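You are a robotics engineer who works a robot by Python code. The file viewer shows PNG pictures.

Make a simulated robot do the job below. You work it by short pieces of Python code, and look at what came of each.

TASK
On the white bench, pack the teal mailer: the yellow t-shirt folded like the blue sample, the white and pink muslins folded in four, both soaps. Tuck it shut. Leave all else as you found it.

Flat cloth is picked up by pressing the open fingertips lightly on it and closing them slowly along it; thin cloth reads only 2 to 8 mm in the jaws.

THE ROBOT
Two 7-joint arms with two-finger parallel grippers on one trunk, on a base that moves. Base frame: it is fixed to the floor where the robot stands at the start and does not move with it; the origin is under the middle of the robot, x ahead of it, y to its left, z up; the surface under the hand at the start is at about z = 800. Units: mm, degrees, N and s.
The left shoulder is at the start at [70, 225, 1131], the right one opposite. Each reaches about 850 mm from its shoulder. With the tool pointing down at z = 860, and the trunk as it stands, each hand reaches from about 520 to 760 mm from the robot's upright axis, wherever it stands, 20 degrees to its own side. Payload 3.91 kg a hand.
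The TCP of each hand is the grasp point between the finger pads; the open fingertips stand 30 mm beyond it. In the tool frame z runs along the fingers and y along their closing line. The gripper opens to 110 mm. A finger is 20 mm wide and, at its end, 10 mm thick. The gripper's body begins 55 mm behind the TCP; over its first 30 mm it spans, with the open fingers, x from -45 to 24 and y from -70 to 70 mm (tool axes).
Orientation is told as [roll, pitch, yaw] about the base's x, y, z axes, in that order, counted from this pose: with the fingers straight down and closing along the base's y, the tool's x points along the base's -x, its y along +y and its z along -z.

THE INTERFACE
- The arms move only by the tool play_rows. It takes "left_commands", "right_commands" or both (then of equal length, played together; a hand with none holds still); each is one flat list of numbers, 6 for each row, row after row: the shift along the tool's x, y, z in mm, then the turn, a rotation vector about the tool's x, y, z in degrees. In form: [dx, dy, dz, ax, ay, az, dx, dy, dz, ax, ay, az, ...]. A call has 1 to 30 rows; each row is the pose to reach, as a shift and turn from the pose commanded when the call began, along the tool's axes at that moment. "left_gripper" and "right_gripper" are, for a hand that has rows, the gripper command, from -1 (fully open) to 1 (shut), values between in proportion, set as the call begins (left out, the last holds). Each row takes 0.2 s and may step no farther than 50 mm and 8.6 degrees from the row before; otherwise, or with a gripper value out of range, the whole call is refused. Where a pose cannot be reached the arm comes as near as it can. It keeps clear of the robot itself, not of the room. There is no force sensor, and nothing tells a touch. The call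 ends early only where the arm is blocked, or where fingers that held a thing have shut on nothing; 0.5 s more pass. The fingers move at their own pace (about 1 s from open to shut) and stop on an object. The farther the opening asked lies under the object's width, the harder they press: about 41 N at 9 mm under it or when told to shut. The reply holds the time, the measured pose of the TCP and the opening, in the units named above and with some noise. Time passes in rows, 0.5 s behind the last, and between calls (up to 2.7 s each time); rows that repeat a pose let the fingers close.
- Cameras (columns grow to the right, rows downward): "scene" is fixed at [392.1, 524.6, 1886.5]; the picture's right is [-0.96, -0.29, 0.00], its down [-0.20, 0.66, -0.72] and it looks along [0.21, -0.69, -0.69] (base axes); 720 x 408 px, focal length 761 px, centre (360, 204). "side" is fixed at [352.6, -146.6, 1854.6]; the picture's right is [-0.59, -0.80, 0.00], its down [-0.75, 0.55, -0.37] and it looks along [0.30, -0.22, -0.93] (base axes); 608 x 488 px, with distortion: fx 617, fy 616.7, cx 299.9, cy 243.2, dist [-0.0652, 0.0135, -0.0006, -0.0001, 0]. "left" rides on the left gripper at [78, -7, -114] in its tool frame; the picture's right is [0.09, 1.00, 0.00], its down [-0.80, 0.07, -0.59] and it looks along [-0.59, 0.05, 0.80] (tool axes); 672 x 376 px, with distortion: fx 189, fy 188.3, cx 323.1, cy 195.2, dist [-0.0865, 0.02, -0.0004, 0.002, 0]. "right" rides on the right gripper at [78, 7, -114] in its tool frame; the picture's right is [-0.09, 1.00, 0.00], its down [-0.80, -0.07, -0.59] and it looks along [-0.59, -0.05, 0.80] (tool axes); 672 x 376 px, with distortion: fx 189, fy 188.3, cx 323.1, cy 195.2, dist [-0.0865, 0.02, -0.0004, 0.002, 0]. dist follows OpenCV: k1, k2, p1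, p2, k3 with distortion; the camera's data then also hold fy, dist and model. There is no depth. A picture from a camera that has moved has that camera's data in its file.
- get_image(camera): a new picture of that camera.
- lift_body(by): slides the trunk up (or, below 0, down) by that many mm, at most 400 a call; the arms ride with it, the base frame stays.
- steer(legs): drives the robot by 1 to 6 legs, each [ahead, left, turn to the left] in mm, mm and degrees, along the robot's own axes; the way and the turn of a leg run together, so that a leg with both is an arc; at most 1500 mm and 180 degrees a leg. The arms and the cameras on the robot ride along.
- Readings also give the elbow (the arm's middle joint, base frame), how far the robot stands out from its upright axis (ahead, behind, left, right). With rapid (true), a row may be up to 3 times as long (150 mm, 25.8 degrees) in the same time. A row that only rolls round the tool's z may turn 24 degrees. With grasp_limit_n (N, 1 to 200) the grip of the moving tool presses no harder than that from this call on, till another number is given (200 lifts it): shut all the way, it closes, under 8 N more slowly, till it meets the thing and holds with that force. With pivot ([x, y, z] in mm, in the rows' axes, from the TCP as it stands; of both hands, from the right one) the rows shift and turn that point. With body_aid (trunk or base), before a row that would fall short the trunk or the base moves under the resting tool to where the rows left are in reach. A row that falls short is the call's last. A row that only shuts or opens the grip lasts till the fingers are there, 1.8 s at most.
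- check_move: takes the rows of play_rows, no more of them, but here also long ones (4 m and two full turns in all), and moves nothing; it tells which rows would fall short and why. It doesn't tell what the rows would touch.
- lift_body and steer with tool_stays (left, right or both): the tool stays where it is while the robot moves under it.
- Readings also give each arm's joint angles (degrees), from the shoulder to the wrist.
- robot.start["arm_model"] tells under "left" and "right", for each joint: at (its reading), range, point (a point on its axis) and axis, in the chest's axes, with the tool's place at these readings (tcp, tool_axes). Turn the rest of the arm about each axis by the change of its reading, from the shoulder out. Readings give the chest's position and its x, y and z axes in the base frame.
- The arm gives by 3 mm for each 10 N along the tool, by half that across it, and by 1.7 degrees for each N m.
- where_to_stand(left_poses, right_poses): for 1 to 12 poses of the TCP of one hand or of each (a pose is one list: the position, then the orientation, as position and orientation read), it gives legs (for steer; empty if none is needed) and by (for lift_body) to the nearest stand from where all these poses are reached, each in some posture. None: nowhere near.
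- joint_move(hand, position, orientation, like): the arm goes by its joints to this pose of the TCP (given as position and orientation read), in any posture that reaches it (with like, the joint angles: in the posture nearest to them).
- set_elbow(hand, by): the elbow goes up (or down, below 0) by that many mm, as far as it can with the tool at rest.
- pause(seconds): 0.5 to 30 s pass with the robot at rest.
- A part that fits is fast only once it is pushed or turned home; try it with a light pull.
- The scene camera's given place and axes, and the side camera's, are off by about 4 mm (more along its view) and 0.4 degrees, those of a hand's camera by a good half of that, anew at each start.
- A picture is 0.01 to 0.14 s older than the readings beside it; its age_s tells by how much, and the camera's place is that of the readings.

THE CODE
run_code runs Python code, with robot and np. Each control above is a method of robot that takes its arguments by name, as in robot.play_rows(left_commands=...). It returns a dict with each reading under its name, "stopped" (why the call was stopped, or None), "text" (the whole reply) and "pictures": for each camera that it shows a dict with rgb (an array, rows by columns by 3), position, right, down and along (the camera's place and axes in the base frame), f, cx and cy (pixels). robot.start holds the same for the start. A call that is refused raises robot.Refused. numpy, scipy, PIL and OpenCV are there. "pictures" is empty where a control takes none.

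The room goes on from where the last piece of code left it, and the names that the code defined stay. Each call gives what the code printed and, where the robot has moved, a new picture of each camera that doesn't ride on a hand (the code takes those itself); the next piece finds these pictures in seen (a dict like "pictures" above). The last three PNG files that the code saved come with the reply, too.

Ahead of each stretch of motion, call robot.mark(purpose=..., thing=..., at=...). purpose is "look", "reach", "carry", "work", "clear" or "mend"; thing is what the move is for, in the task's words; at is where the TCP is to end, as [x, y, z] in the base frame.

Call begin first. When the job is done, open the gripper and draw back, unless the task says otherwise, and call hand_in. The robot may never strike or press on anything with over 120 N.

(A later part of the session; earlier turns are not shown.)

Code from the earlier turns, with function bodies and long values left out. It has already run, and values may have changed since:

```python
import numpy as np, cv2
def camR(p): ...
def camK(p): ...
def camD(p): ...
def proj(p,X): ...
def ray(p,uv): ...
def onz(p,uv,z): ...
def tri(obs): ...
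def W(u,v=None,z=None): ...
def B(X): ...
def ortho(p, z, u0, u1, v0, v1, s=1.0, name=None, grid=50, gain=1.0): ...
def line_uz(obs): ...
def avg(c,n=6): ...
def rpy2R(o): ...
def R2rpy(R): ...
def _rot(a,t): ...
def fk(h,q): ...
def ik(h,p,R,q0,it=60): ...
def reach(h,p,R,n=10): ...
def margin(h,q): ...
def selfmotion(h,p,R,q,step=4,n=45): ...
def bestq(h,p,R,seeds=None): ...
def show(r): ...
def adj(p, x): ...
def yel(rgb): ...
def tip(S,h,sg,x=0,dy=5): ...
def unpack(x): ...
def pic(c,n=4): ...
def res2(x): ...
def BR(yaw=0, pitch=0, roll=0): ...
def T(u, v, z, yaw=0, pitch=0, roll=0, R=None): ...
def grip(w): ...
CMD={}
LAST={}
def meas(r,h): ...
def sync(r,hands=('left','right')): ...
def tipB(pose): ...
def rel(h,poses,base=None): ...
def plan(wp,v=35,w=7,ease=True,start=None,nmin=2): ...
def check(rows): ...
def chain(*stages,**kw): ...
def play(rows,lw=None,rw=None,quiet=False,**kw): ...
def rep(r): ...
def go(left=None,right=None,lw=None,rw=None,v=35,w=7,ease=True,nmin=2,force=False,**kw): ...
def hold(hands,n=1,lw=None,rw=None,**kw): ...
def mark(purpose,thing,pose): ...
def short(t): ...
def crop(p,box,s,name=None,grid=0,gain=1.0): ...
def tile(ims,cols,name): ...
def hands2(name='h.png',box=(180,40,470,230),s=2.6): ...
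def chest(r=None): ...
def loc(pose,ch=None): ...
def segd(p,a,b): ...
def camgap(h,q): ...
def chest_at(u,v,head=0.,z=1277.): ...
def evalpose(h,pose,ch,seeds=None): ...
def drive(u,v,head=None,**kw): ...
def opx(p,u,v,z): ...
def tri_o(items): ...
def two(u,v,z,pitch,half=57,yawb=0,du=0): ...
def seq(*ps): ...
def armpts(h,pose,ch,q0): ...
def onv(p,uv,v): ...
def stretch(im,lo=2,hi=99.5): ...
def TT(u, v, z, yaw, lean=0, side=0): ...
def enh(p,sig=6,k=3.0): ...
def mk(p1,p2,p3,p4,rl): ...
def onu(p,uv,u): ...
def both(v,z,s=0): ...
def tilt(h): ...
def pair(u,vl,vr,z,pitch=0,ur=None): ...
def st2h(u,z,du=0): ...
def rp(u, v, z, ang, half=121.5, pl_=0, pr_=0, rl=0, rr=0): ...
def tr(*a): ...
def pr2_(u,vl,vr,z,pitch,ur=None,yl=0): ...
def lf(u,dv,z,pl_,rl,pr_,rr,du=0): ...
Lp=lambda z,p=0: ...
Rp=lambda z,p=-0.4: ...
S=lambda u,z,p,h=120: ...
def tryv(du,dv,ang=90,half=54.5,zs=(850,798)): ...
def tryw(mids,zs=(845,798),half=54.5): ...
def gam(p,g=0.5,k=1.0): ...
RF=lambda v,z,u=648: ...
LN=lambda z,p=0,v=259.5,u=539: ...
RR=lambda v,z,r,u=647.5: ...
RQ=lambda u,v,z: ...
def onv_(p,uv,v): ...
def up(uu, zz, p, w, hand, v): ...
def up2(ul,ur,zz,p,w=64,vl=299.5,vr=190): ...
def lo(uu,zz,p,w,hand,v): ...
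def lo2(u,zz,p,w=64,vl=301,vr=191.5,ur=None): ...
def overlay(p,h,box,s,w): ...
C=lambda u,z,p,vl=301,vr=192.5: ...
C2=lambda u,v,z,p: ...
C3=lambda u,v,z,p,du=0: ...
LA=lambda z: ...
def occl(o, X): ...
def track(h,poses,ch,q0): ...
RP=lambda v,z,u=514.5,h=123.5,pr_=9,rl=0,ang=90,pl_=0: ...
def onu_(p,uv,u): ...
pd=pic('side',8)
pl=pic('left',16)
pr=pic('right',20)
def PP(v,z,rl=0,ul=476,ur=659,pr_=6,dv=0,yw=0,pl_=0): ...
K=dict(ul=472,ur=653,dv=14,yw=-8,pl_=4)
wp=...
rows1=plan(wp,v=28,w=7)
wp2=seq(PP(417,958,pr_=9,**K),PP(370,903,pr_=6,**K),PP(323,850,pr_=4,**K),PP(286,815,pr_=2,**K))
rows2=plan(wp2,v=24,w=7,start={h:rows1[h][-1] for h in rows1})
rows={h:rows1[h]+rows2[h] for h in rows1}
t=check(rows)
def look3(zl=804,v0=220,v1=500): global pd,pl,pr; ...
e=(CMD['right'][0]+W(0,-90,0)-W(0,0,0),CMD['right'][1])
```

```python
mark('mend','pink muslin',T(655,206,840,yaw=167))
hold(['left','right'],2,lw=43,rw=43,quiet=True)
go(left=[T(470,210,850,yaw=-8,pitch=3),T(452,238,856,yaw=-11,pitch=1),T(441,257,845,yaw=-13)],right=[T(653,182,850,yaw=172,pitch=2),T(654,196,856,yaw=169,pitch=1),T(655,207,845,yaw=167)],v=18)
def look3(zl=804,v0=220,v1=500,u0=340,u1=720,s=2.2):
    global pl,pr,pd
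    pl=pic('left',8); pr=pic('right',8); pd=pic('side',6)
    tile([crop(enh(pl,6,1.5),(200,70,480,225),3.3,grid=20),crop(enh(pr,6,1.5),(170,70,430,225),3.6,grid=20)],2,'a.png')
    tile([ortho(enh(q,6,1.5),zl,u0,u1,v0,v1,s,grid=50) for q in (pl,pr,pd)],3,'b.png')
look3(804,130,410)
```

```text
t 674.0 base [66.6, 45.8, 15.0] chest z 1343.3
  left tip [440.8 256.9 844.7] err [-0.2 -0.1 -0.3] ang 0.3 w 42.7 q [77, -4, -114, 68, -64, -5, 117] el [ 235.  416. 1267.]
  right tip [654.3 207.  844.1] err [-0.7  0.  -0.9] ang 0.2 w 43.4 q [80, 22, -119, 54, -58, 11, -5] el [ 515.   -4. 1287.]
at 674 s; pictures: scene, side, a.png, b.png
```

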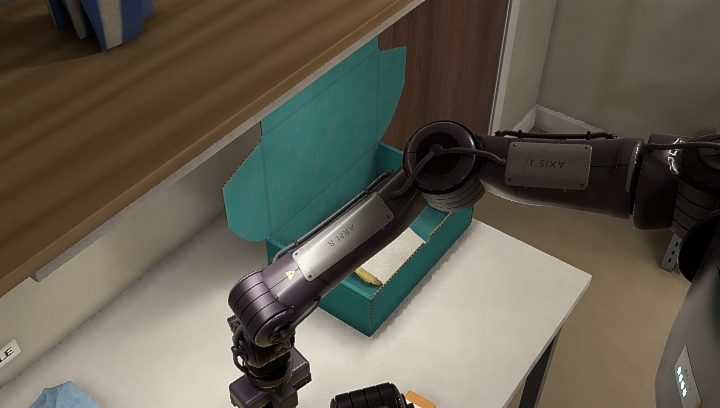

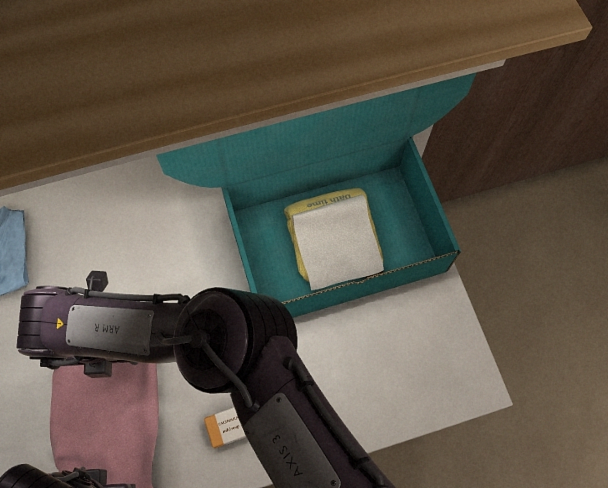

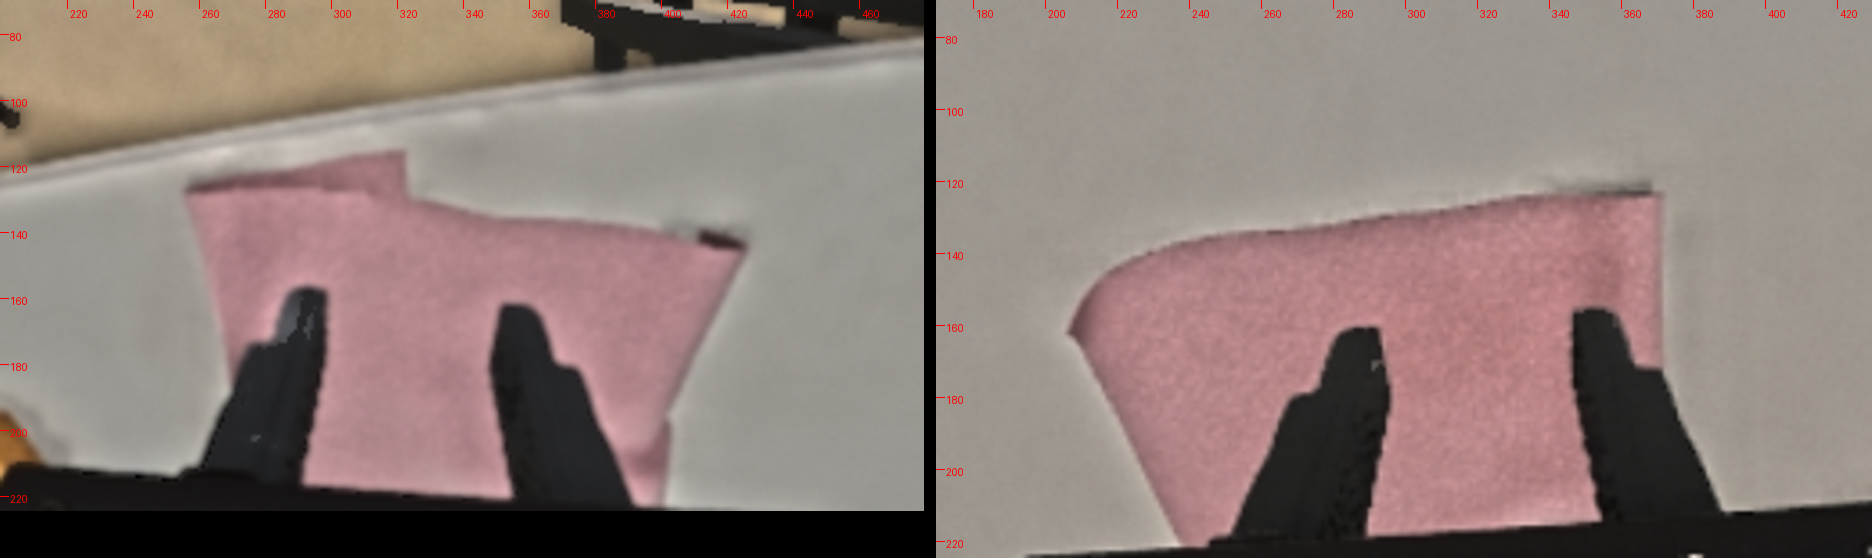

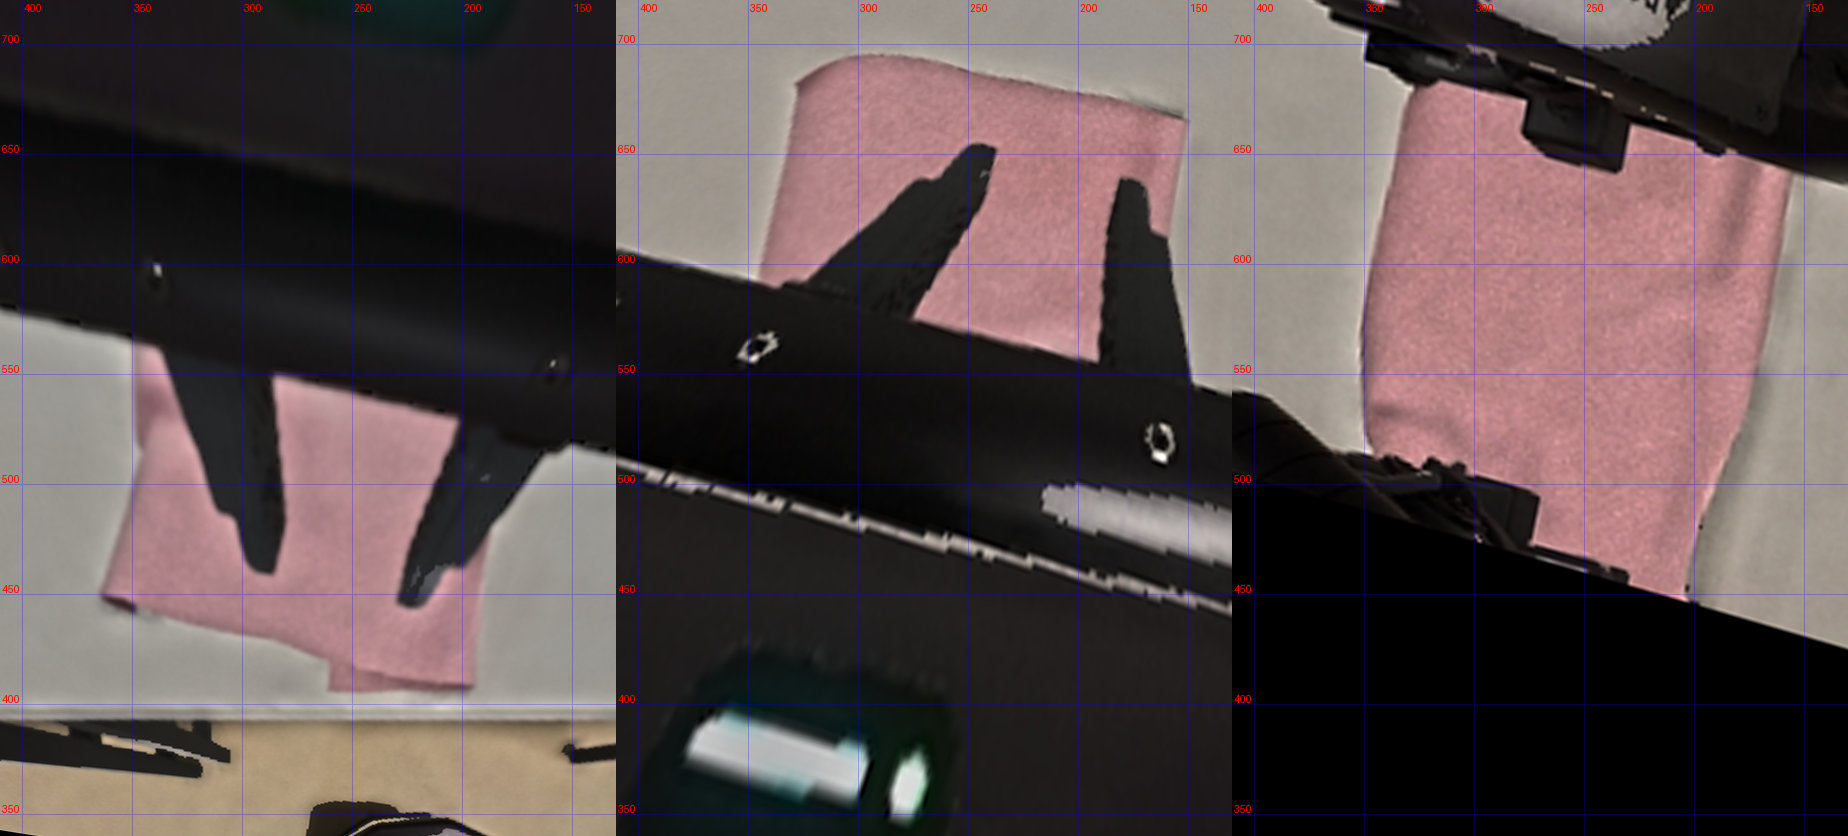

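```python
Lg=T(440,252,798.3,yaw=-13,roll=-0.9); Rg=T(657,201.5,799,yaw=167)
mark('work','pink muslin',Rg)
go(left=[T(440,252.5,820,yaw=-13,roll=-.9),Lg],right=[T(657,202,820,yaw=167),Rg],v=[16,9])
hold(['left','right'],8,lw=0,rw=0,grasp_limit_n=7)
look3(804,130,410)
```

```text
t 675.4 base [66.6, 45.8, 15.0] chest z 1343.7
  left tip [439.4 252.5 801.3] err [-0.6  0.5  3. ] ang 0.3 w 42.7 q [71, -7, -116, 60, -60, -5, 113] el [ 233.  399. 1240.]
  right tip [656.7 202.4 801.9] err [-0.3  0.9  2.9] ang 0.1 w 43.4 q [74, 18, -121, 44, -54, 13, -8] el [ 502.   11. 1257.]
t 680.8 base [66.6, 45.8, 15.0] chest z 1343.4
  left tip [439.9 252.3 801.5] err [-0.1  0.3  3.2] ang 0.3 w 2.4 q [71, -7, -116, 60, -60, -5, 113] el [ 233.  399. 1239.]
  right tip [657.4 202.6 801.8] err [0.4 1.1 2.8] ang 0.3 w 2.2 q [75, 18, -121, 44, -54, 13, -8] el [ 502.   11. 1257.]
at 681 s; pictures: scene, side, a.png, b.png
```

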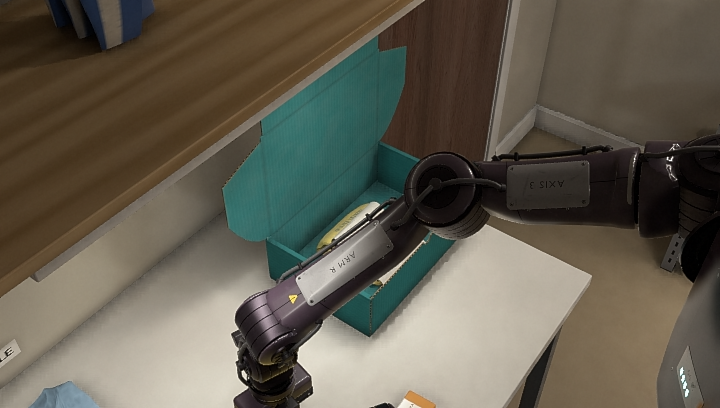

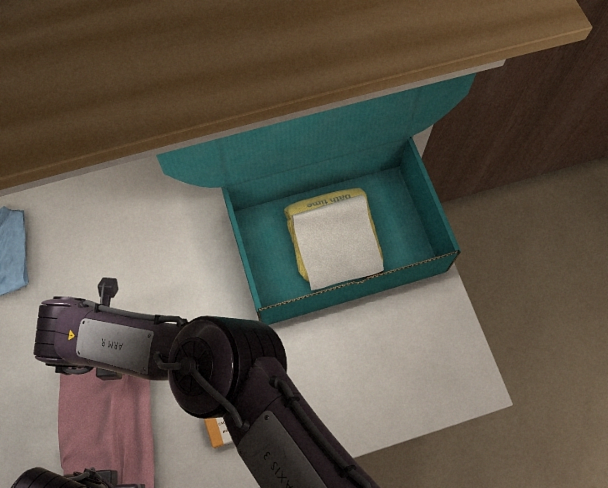

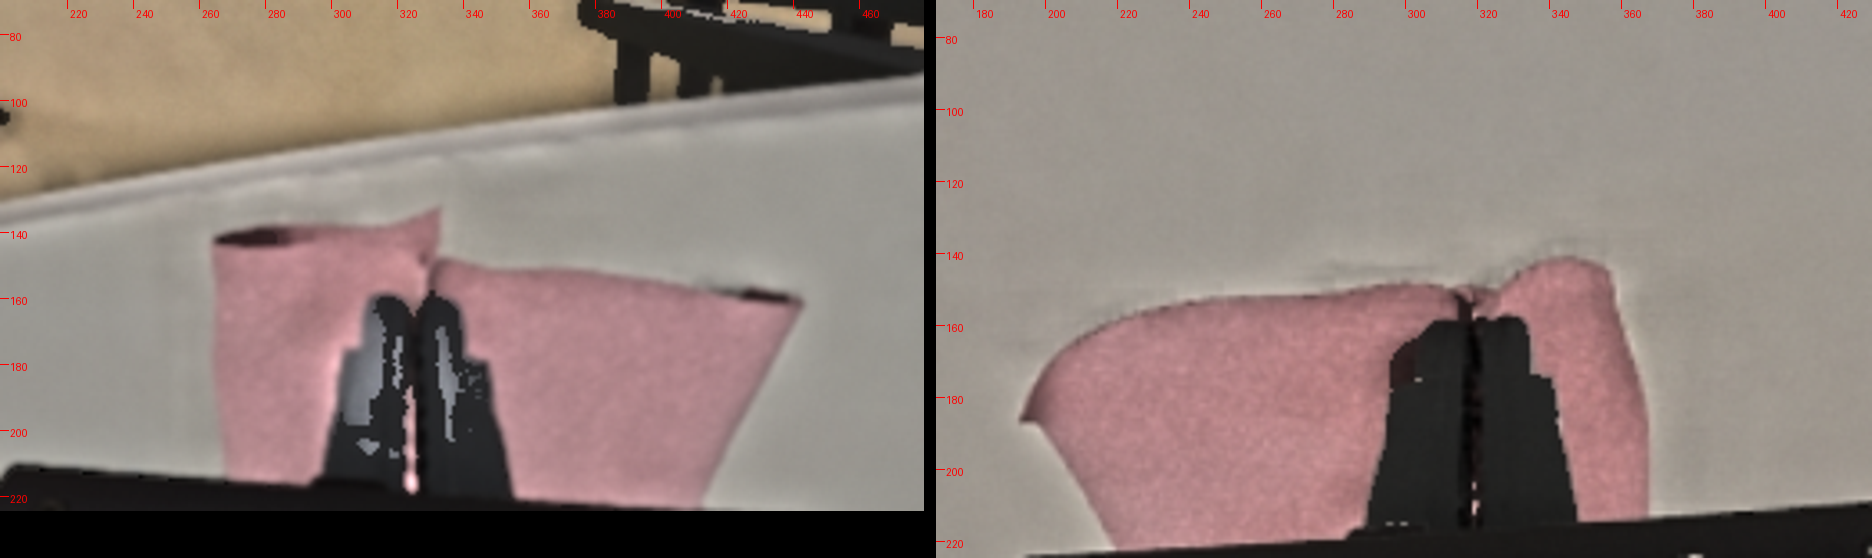

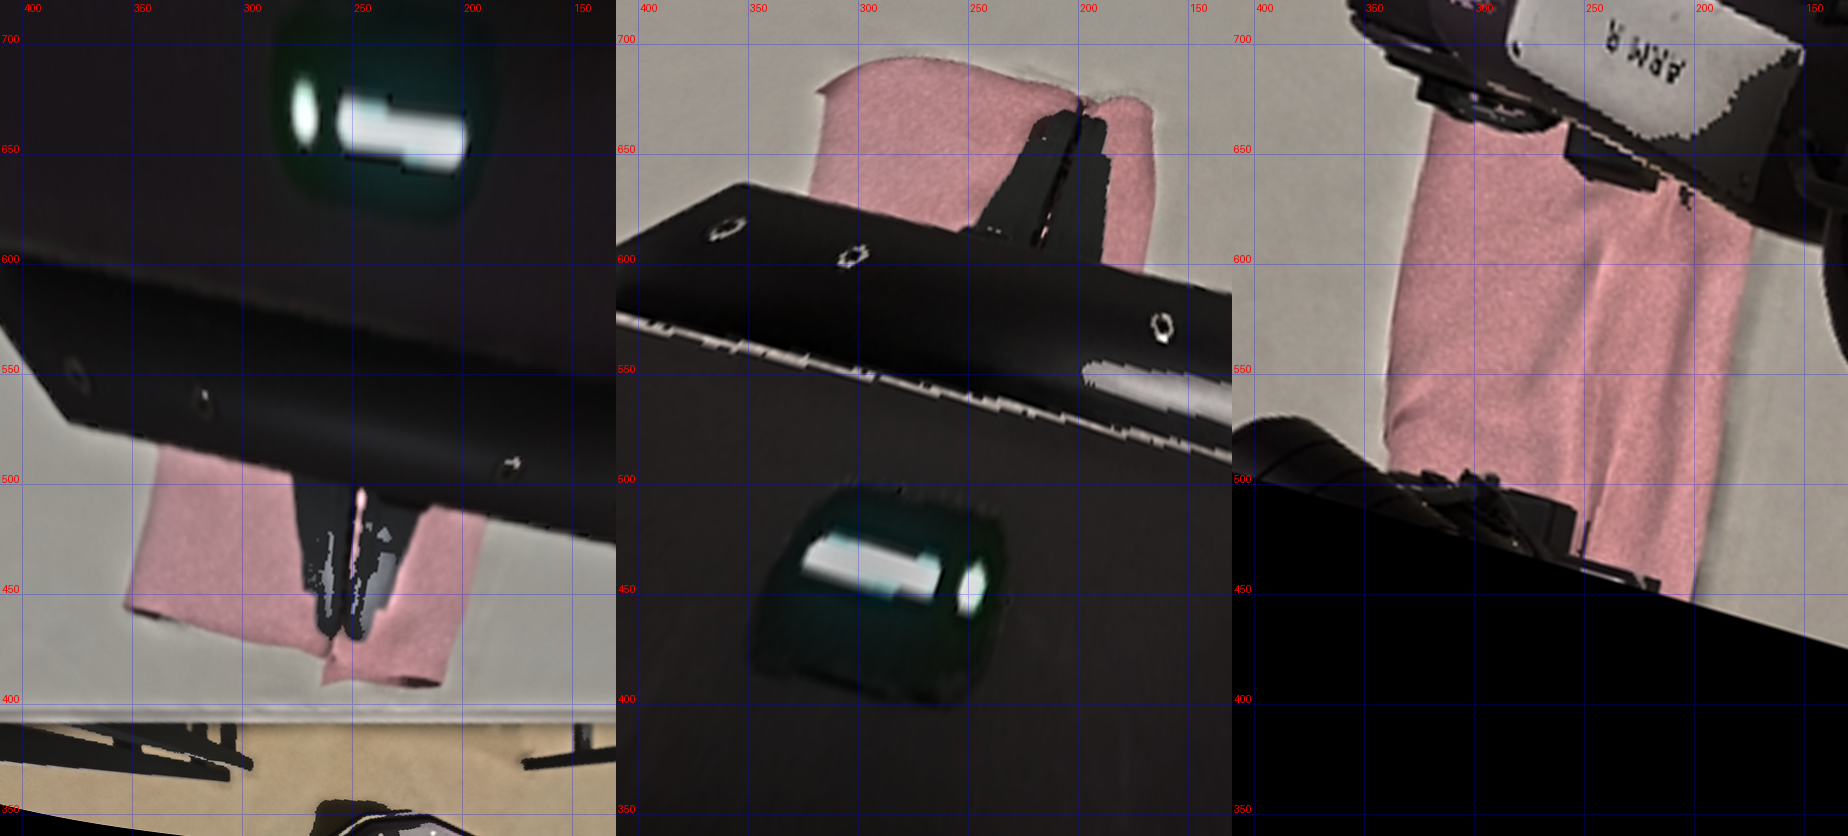

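```python
hold(['left','right'],2,lw=0,rw=0,grasp_limit_n=22,quiet=True)
Ls=[T(439,253,860,yaw=-13),T(425,275,935,yaw=-9),T(399,325,975,yaw=0)]
Rs=[T(656.5,203,860,yaw=167),T(646,240,935,yaw=171,pitch=3),T(623,325,975,yaw=180,pitch=6)]
mark('work','pink muslin',Rs[-1])
go(left=Ls,right=Rs,v=[18,24,24])
pl=pic('left',1); pr=pic('right',1); pd=pic('side',1)
tile([crop(pl,(260,90,390,200),7,grid=20,gain=1.1),crop(pr,(260,90,390,200),7,grid=20,gain=1.1)],2,'a.png')
```

```text
t 685.1 base [66.6, 45.8, 15.0] chest z 1342.7
  left tip [398.3 326.1 974.8] err [-0.7  1.1 -0.2] ang 0.4 w 2.2 q [95, 14, -109, 96, -71, 3, 137] el [ 186.  501. 1362.]
  right tip [622.2 325.5 974.6] err [-0.8  0.5 -0.4] ang 0.3 w 1.9 q [94, 9, -117, 56, -69, 11, -6] el [ 493.   63. 1355.]
at 685 s; pictures: scene, side, a.png
```

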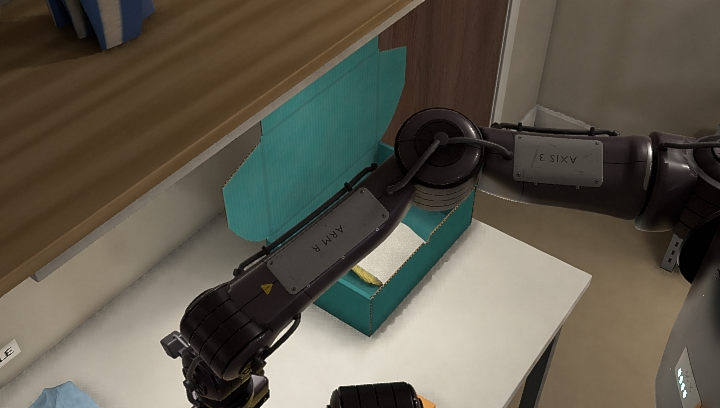

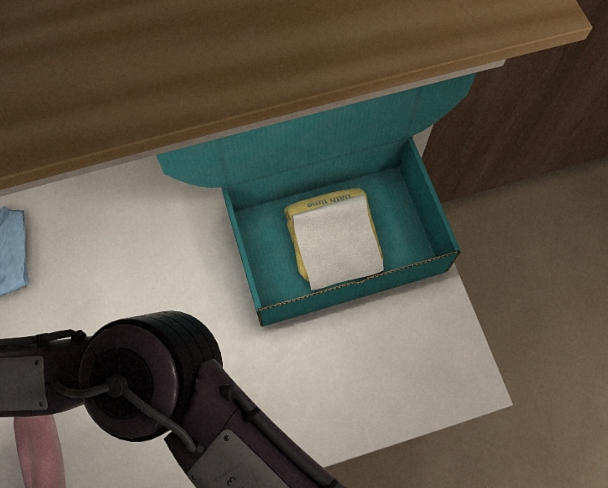

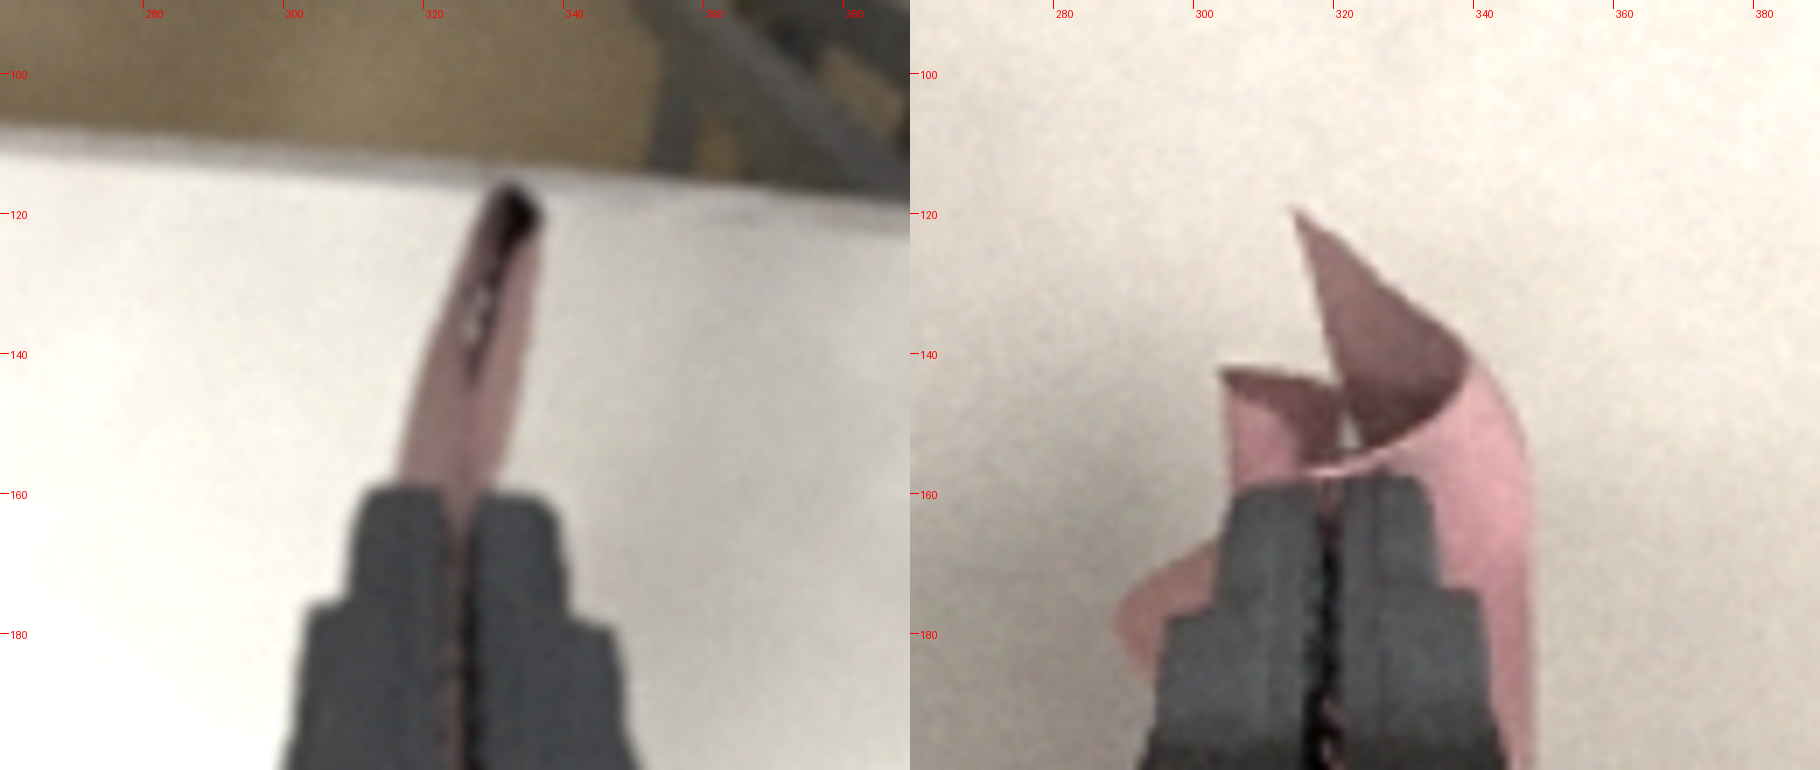

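```python
P1=[pic('left',1) for i in range(3)]; P2=[pic('right',1) for i in range(3)]
pl=pic('left',10); pr=pic('right',10); pd=pic('side',10)
tile([crop(q,(290,100,360,170),6,grid=20,gain=1.25) for q in P1+[pl]]+[crop(q,(280,110,360,200),5.2,grid=20,gain=1.25) for q in P2+[pr]],4,'a.png')
crop(enh(pd,6,1.5),(0,400,100,488),8,'b.png',grid=10)
for uv in ((315,119),(339,140),(304,142),(321,144),(289,178)):
    print(uv,[B(onz(pr,uv,z)).round().tolist() for z in (920,890,860)])
print([B(onz(pl,(332,116),z)).round().tolist() for z in (890,860)])
```

```text
(315, 119) [[656.0, 326.0, 920.0], [652.0, 328.0, 890.0], [648.0, 330.0, 860.0]]
(339, 140) [[632.0, 303.0, 920.0], [625.0, 301.0, 890.0], [617.0, 299.0, 860.0]]
(304, 142) [[633.0, 341.0, 920.0], [626.0, 344.0, 890.0], [619.0, 348.0, 860.0]]
(321, 144) [[629.0, 322.0, 920.0], [622.0, 324.0, 890.0], [614.0, 325.0, 860.0]]
(289, 178) [[592.0, 365.0, 920.0], [579.0, 372.0, 890.0], [565.0, 379.0, 860.0]]
[[374.0, 334.0, 890.0], [382.0, 336.0, 860.0]]
at 686 s; pictures: a.png, b.png
```

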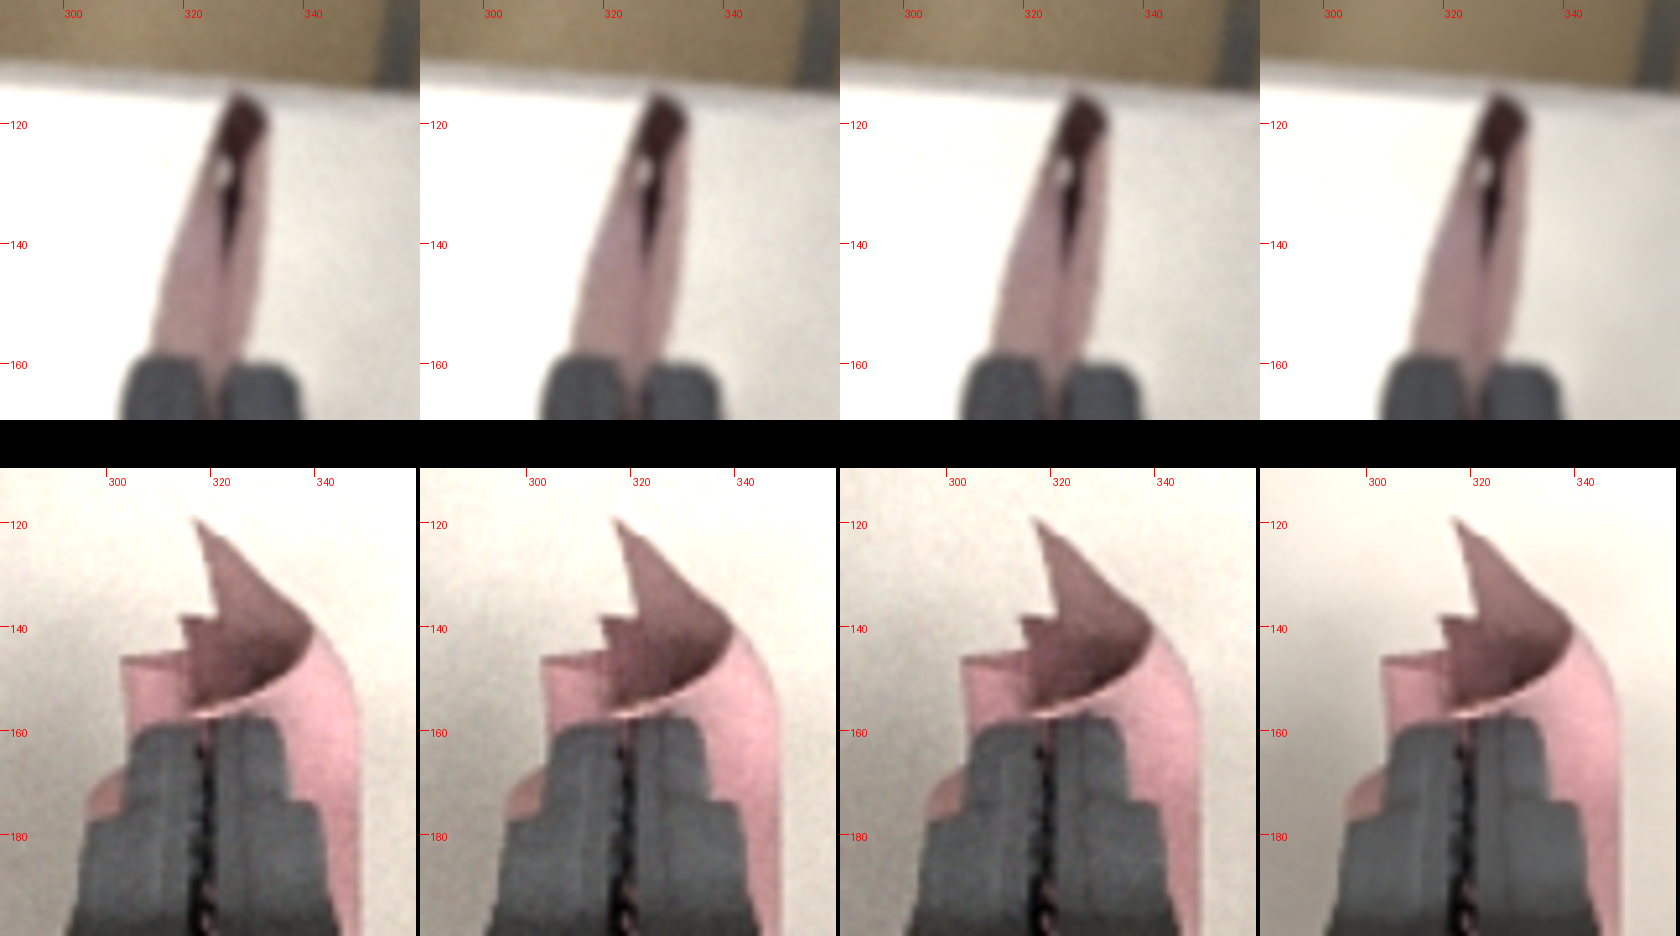

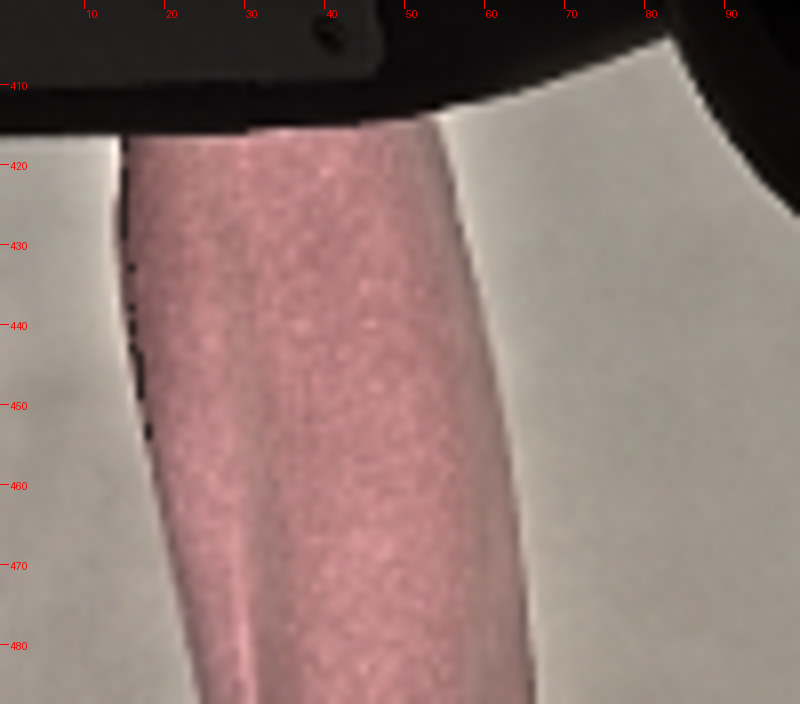

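```python
K=dict(ul=398.5,ur=622.5)
wp=seq(PP(245,962,pr_=4,**K),PP(170,936,pr_=2,**K),PP(186,917,pr_=2,**K),PP(232,904,pr_=4,**K),PP(277,873,pr_=6,**K),PP(317,838,pr_=8,**K),PP(348,815,pr_=10,**K))
rows=plan(wp,v=[26,22,10,18,22,22,20],w=7); t=check(rows); print(len(rows['left']),t)
ch=chest_at(47.5,65,15.0,1342)
for h in rows: print(h,track(h,rows[h][::2]+rows[h][-1:],ch,LAST['r'][h+'_joint angles']))
```

```text
21 every row is in reach
left ([25, 22, 19, 14, 13, 16, 19, 23, 26, 26, 27, 27], array([  76.5939866 ,    9.14761031, -118.41987052,   75.09784005,
        -57.47716811,   -5.27537386,  123.26629377]))
right ([20, 21, 22, 22, 24, 24, 24, 24, 26, 21, 7, 7], array([  67.46642256,  -14.59975183, -139.77689452,   10.62700524,
        -52.5106132 ,   24.57621199,   -8.07701469]))
at 686 s; pictures: scene, side
```

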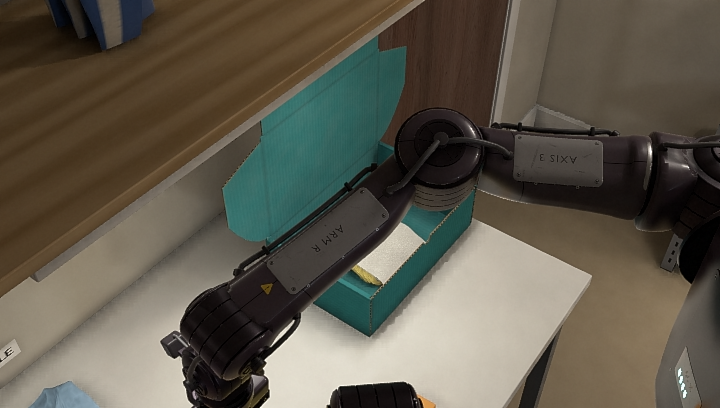

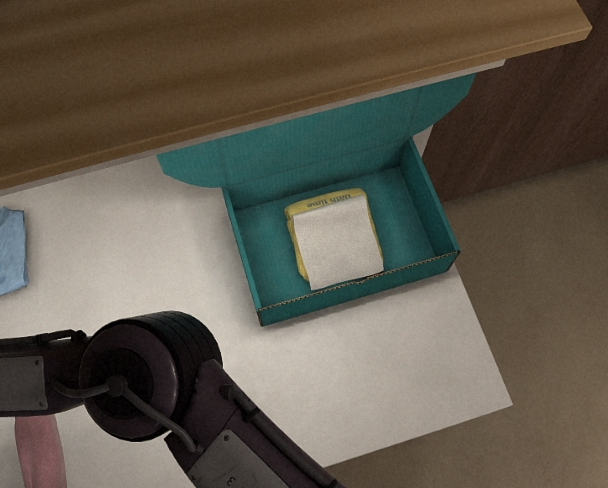

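```python
wp=seq(PP(245,962,pr_=4,**K),PP(168,936,pr_=2,**K),PP(182,917,pr_=2,**K),PP(228,904,pr_=4,**K),PP(252,889,pr_=5,**K))
mark('work','pink muslin',wp['right'][-1])
go(**wp,v=[26,22,10,18,18])
look3(804,130,410)
```

```text
t 689.6 base [66.6, 45.8, 15.0] chest z 1338.3
  left tip [398.2 252.4 888.4] err [-0.3  0.4 -0.6] ang 0.3 w 2.2 q [86, 1, -115, 88, -64, -3, 142] el [ 226.  448. 1309.]
  right tip [621.4 251.6 888.4] err [-1.1 -0.4 -0.6] ang 0.1 w 1.9 q [88, 21, -119, 67, -61, 4, -6] el [ 517.    6. 1317.]
at 690 s; pictures: scene, side, a.png, b.png
```

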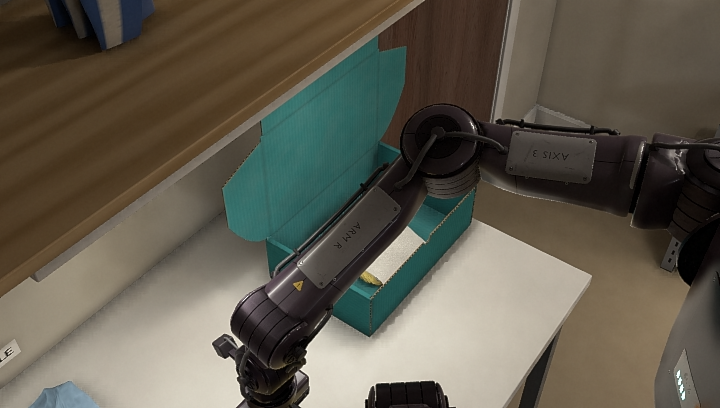

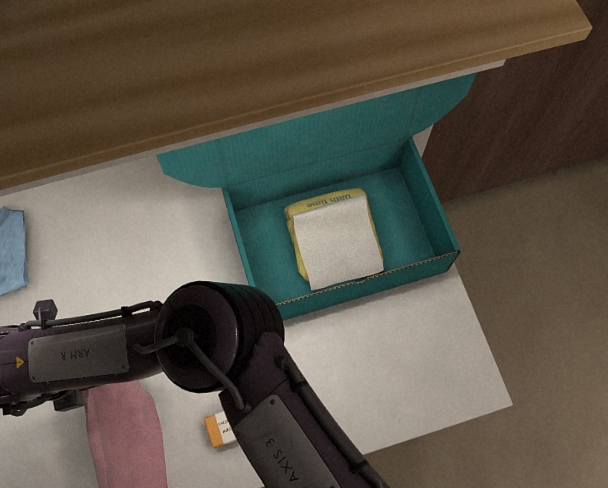

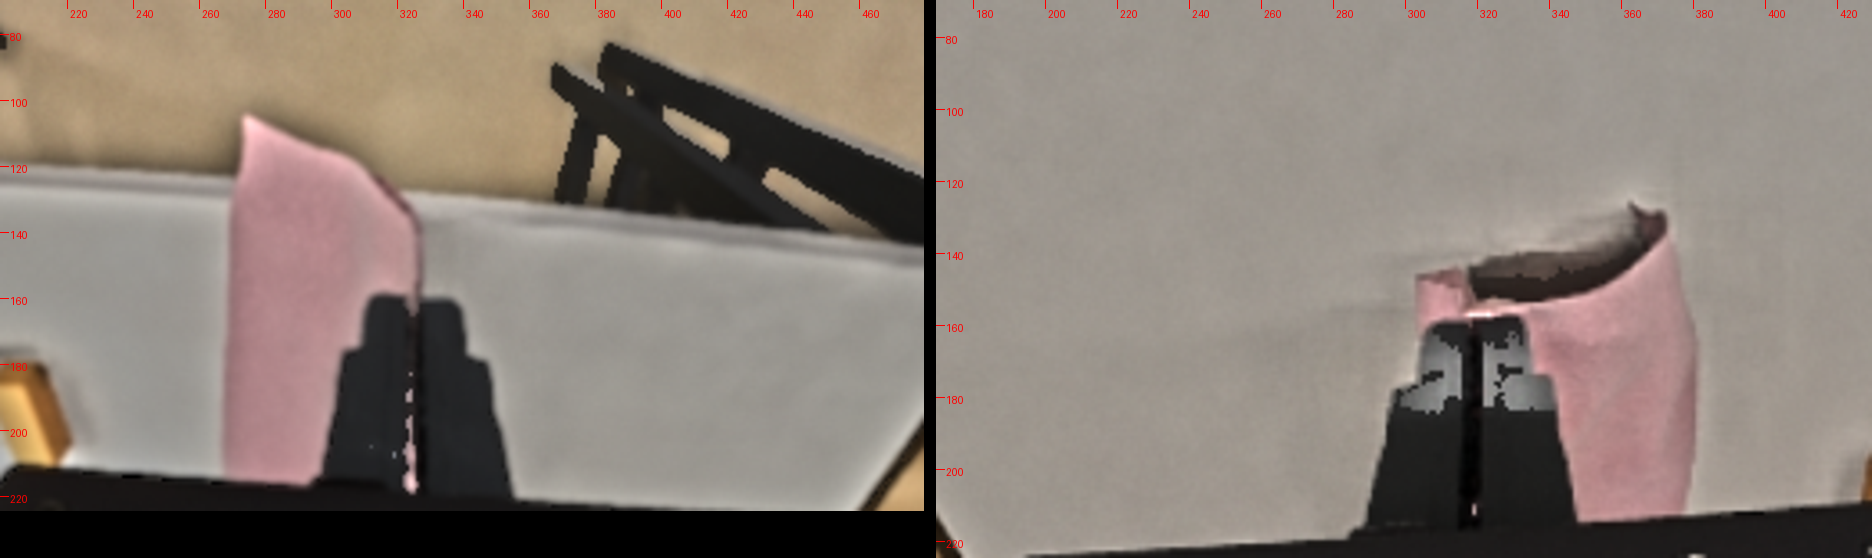

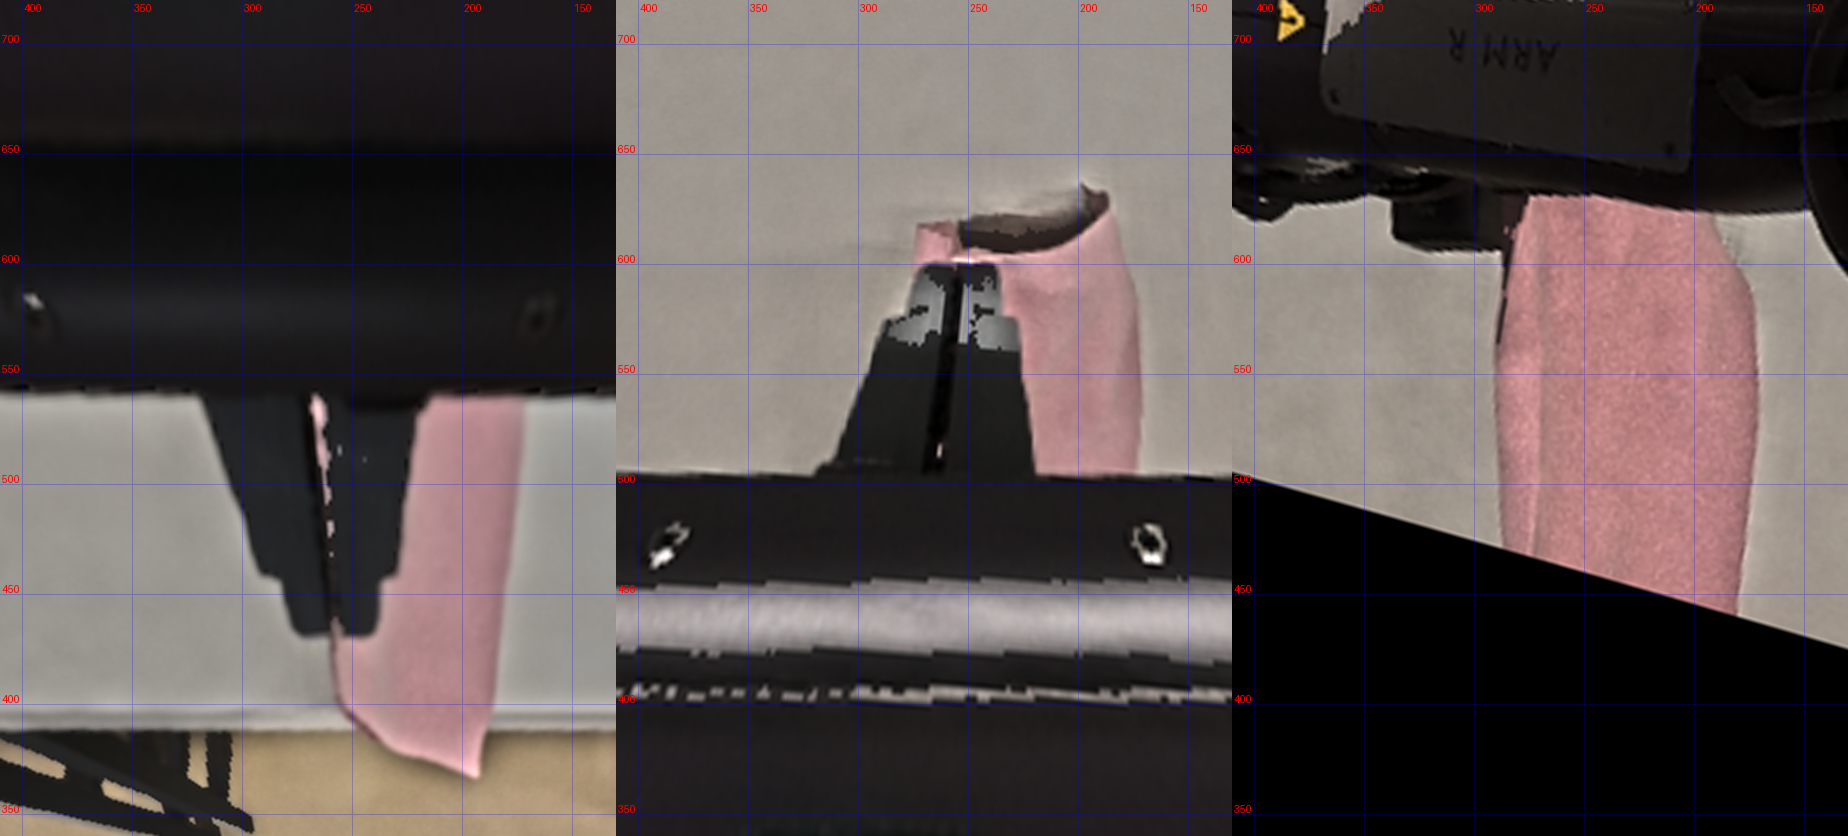

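```python
pr=pic('right',24)
q=dict(pr); q['rgb']=(255*(pr['rgb']/255.)**0.7).astype(np.uint8)
crop(q,(292,115,392,175),16,'a.png',grid=10)
for uv in ((318,155),(303,146),(316,143),(340,153),(360,145),(372,135),(363,127)):
    print(uv,[onu_(pr,uv,u).round().tolist() for u in (625,632,639,646)])
```

```text
(318, 155) [[625.0, 251.0, 863.0], [632.0, 250.0, 883.0], [639.0, 249.0, 903.0], [646.0, 247.0, 923.0]]
(303, 146) [[625.0, 269.0, 828.0], [632.0, 266.0, 852.0], [639.0, 263.0, 876.0], [646.0, 259.0, 900.0]]
(316, 143) [[625.0, 255.0, 820.0], [632.0, 253.0, 845.0], [639.0, 251.0, 870.0], [646.0, 250.0, 895.0]]
(340, 153) [[625.0, 230.0, 863.0], [632.0, 231.0, 883.0], [639.0, 232.0, 903.0], [646.0, 234.0, 923.0]]
(360, 145) [[625.0, 208.0, 842.0], [632.0, 211.0, 865.0], [639.0, 215.0, 887.0], [646.0, 219.0, 910.0]]
(372, 135) [[625.0, 187.0, 806.0], [632.0, 193.0, 833.0], [639.0, 199.0, 859.0], [646.0, 205.0, 886.0]]
(363, 127) [[625.0, 189.0, 758.0], [632.0, 195.0, 790.0], [639.0, 201.0, 822.0], [646.0, 207.0, 854.0]]
at 690 s; pictures: a.png
```

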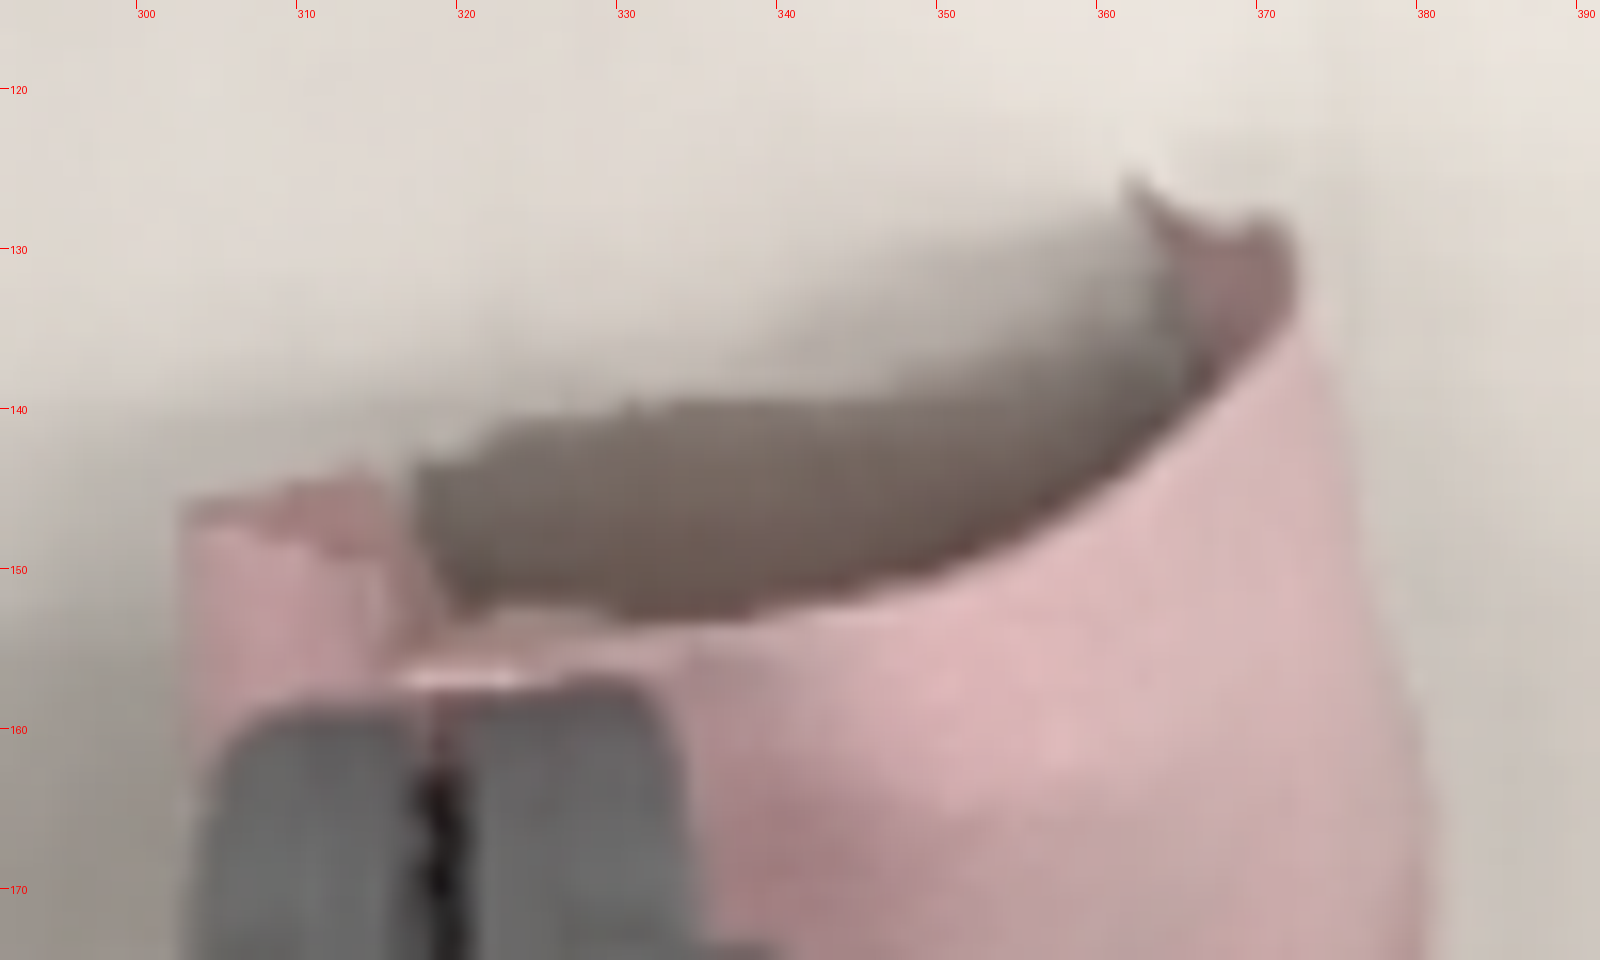

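```python
wp=seq(PP(290,868,pr_=7,**K),PP(320,840,pr_=9,**K),PP(338,820,pr_=11,**K))
mark('work','pink muslin',wp['right'][-1])
go(**wp,v=18)
look3(804,130,410)
```

```text
t 691.8 base [66.6, 45.8, 15.0] chest z 1337.3
  left tip [398.2 338.3 819.7] err [-0.3  0.3 -0.3] ang 0.4 w 2.2 q [81, 8, -123, 79, -54, -3, 129] el [ 203.  474. 1282.]
  right tip [622.8 339.7 818.3] err [ 0.3  1.7 -1.7] ang 0.1 w 1.9 q [74, -5, -125, 29, -56, 8, -10] el [ 438.  114. 1243.]
at 692 s; pictures: scene, side, a.png, b.png
```

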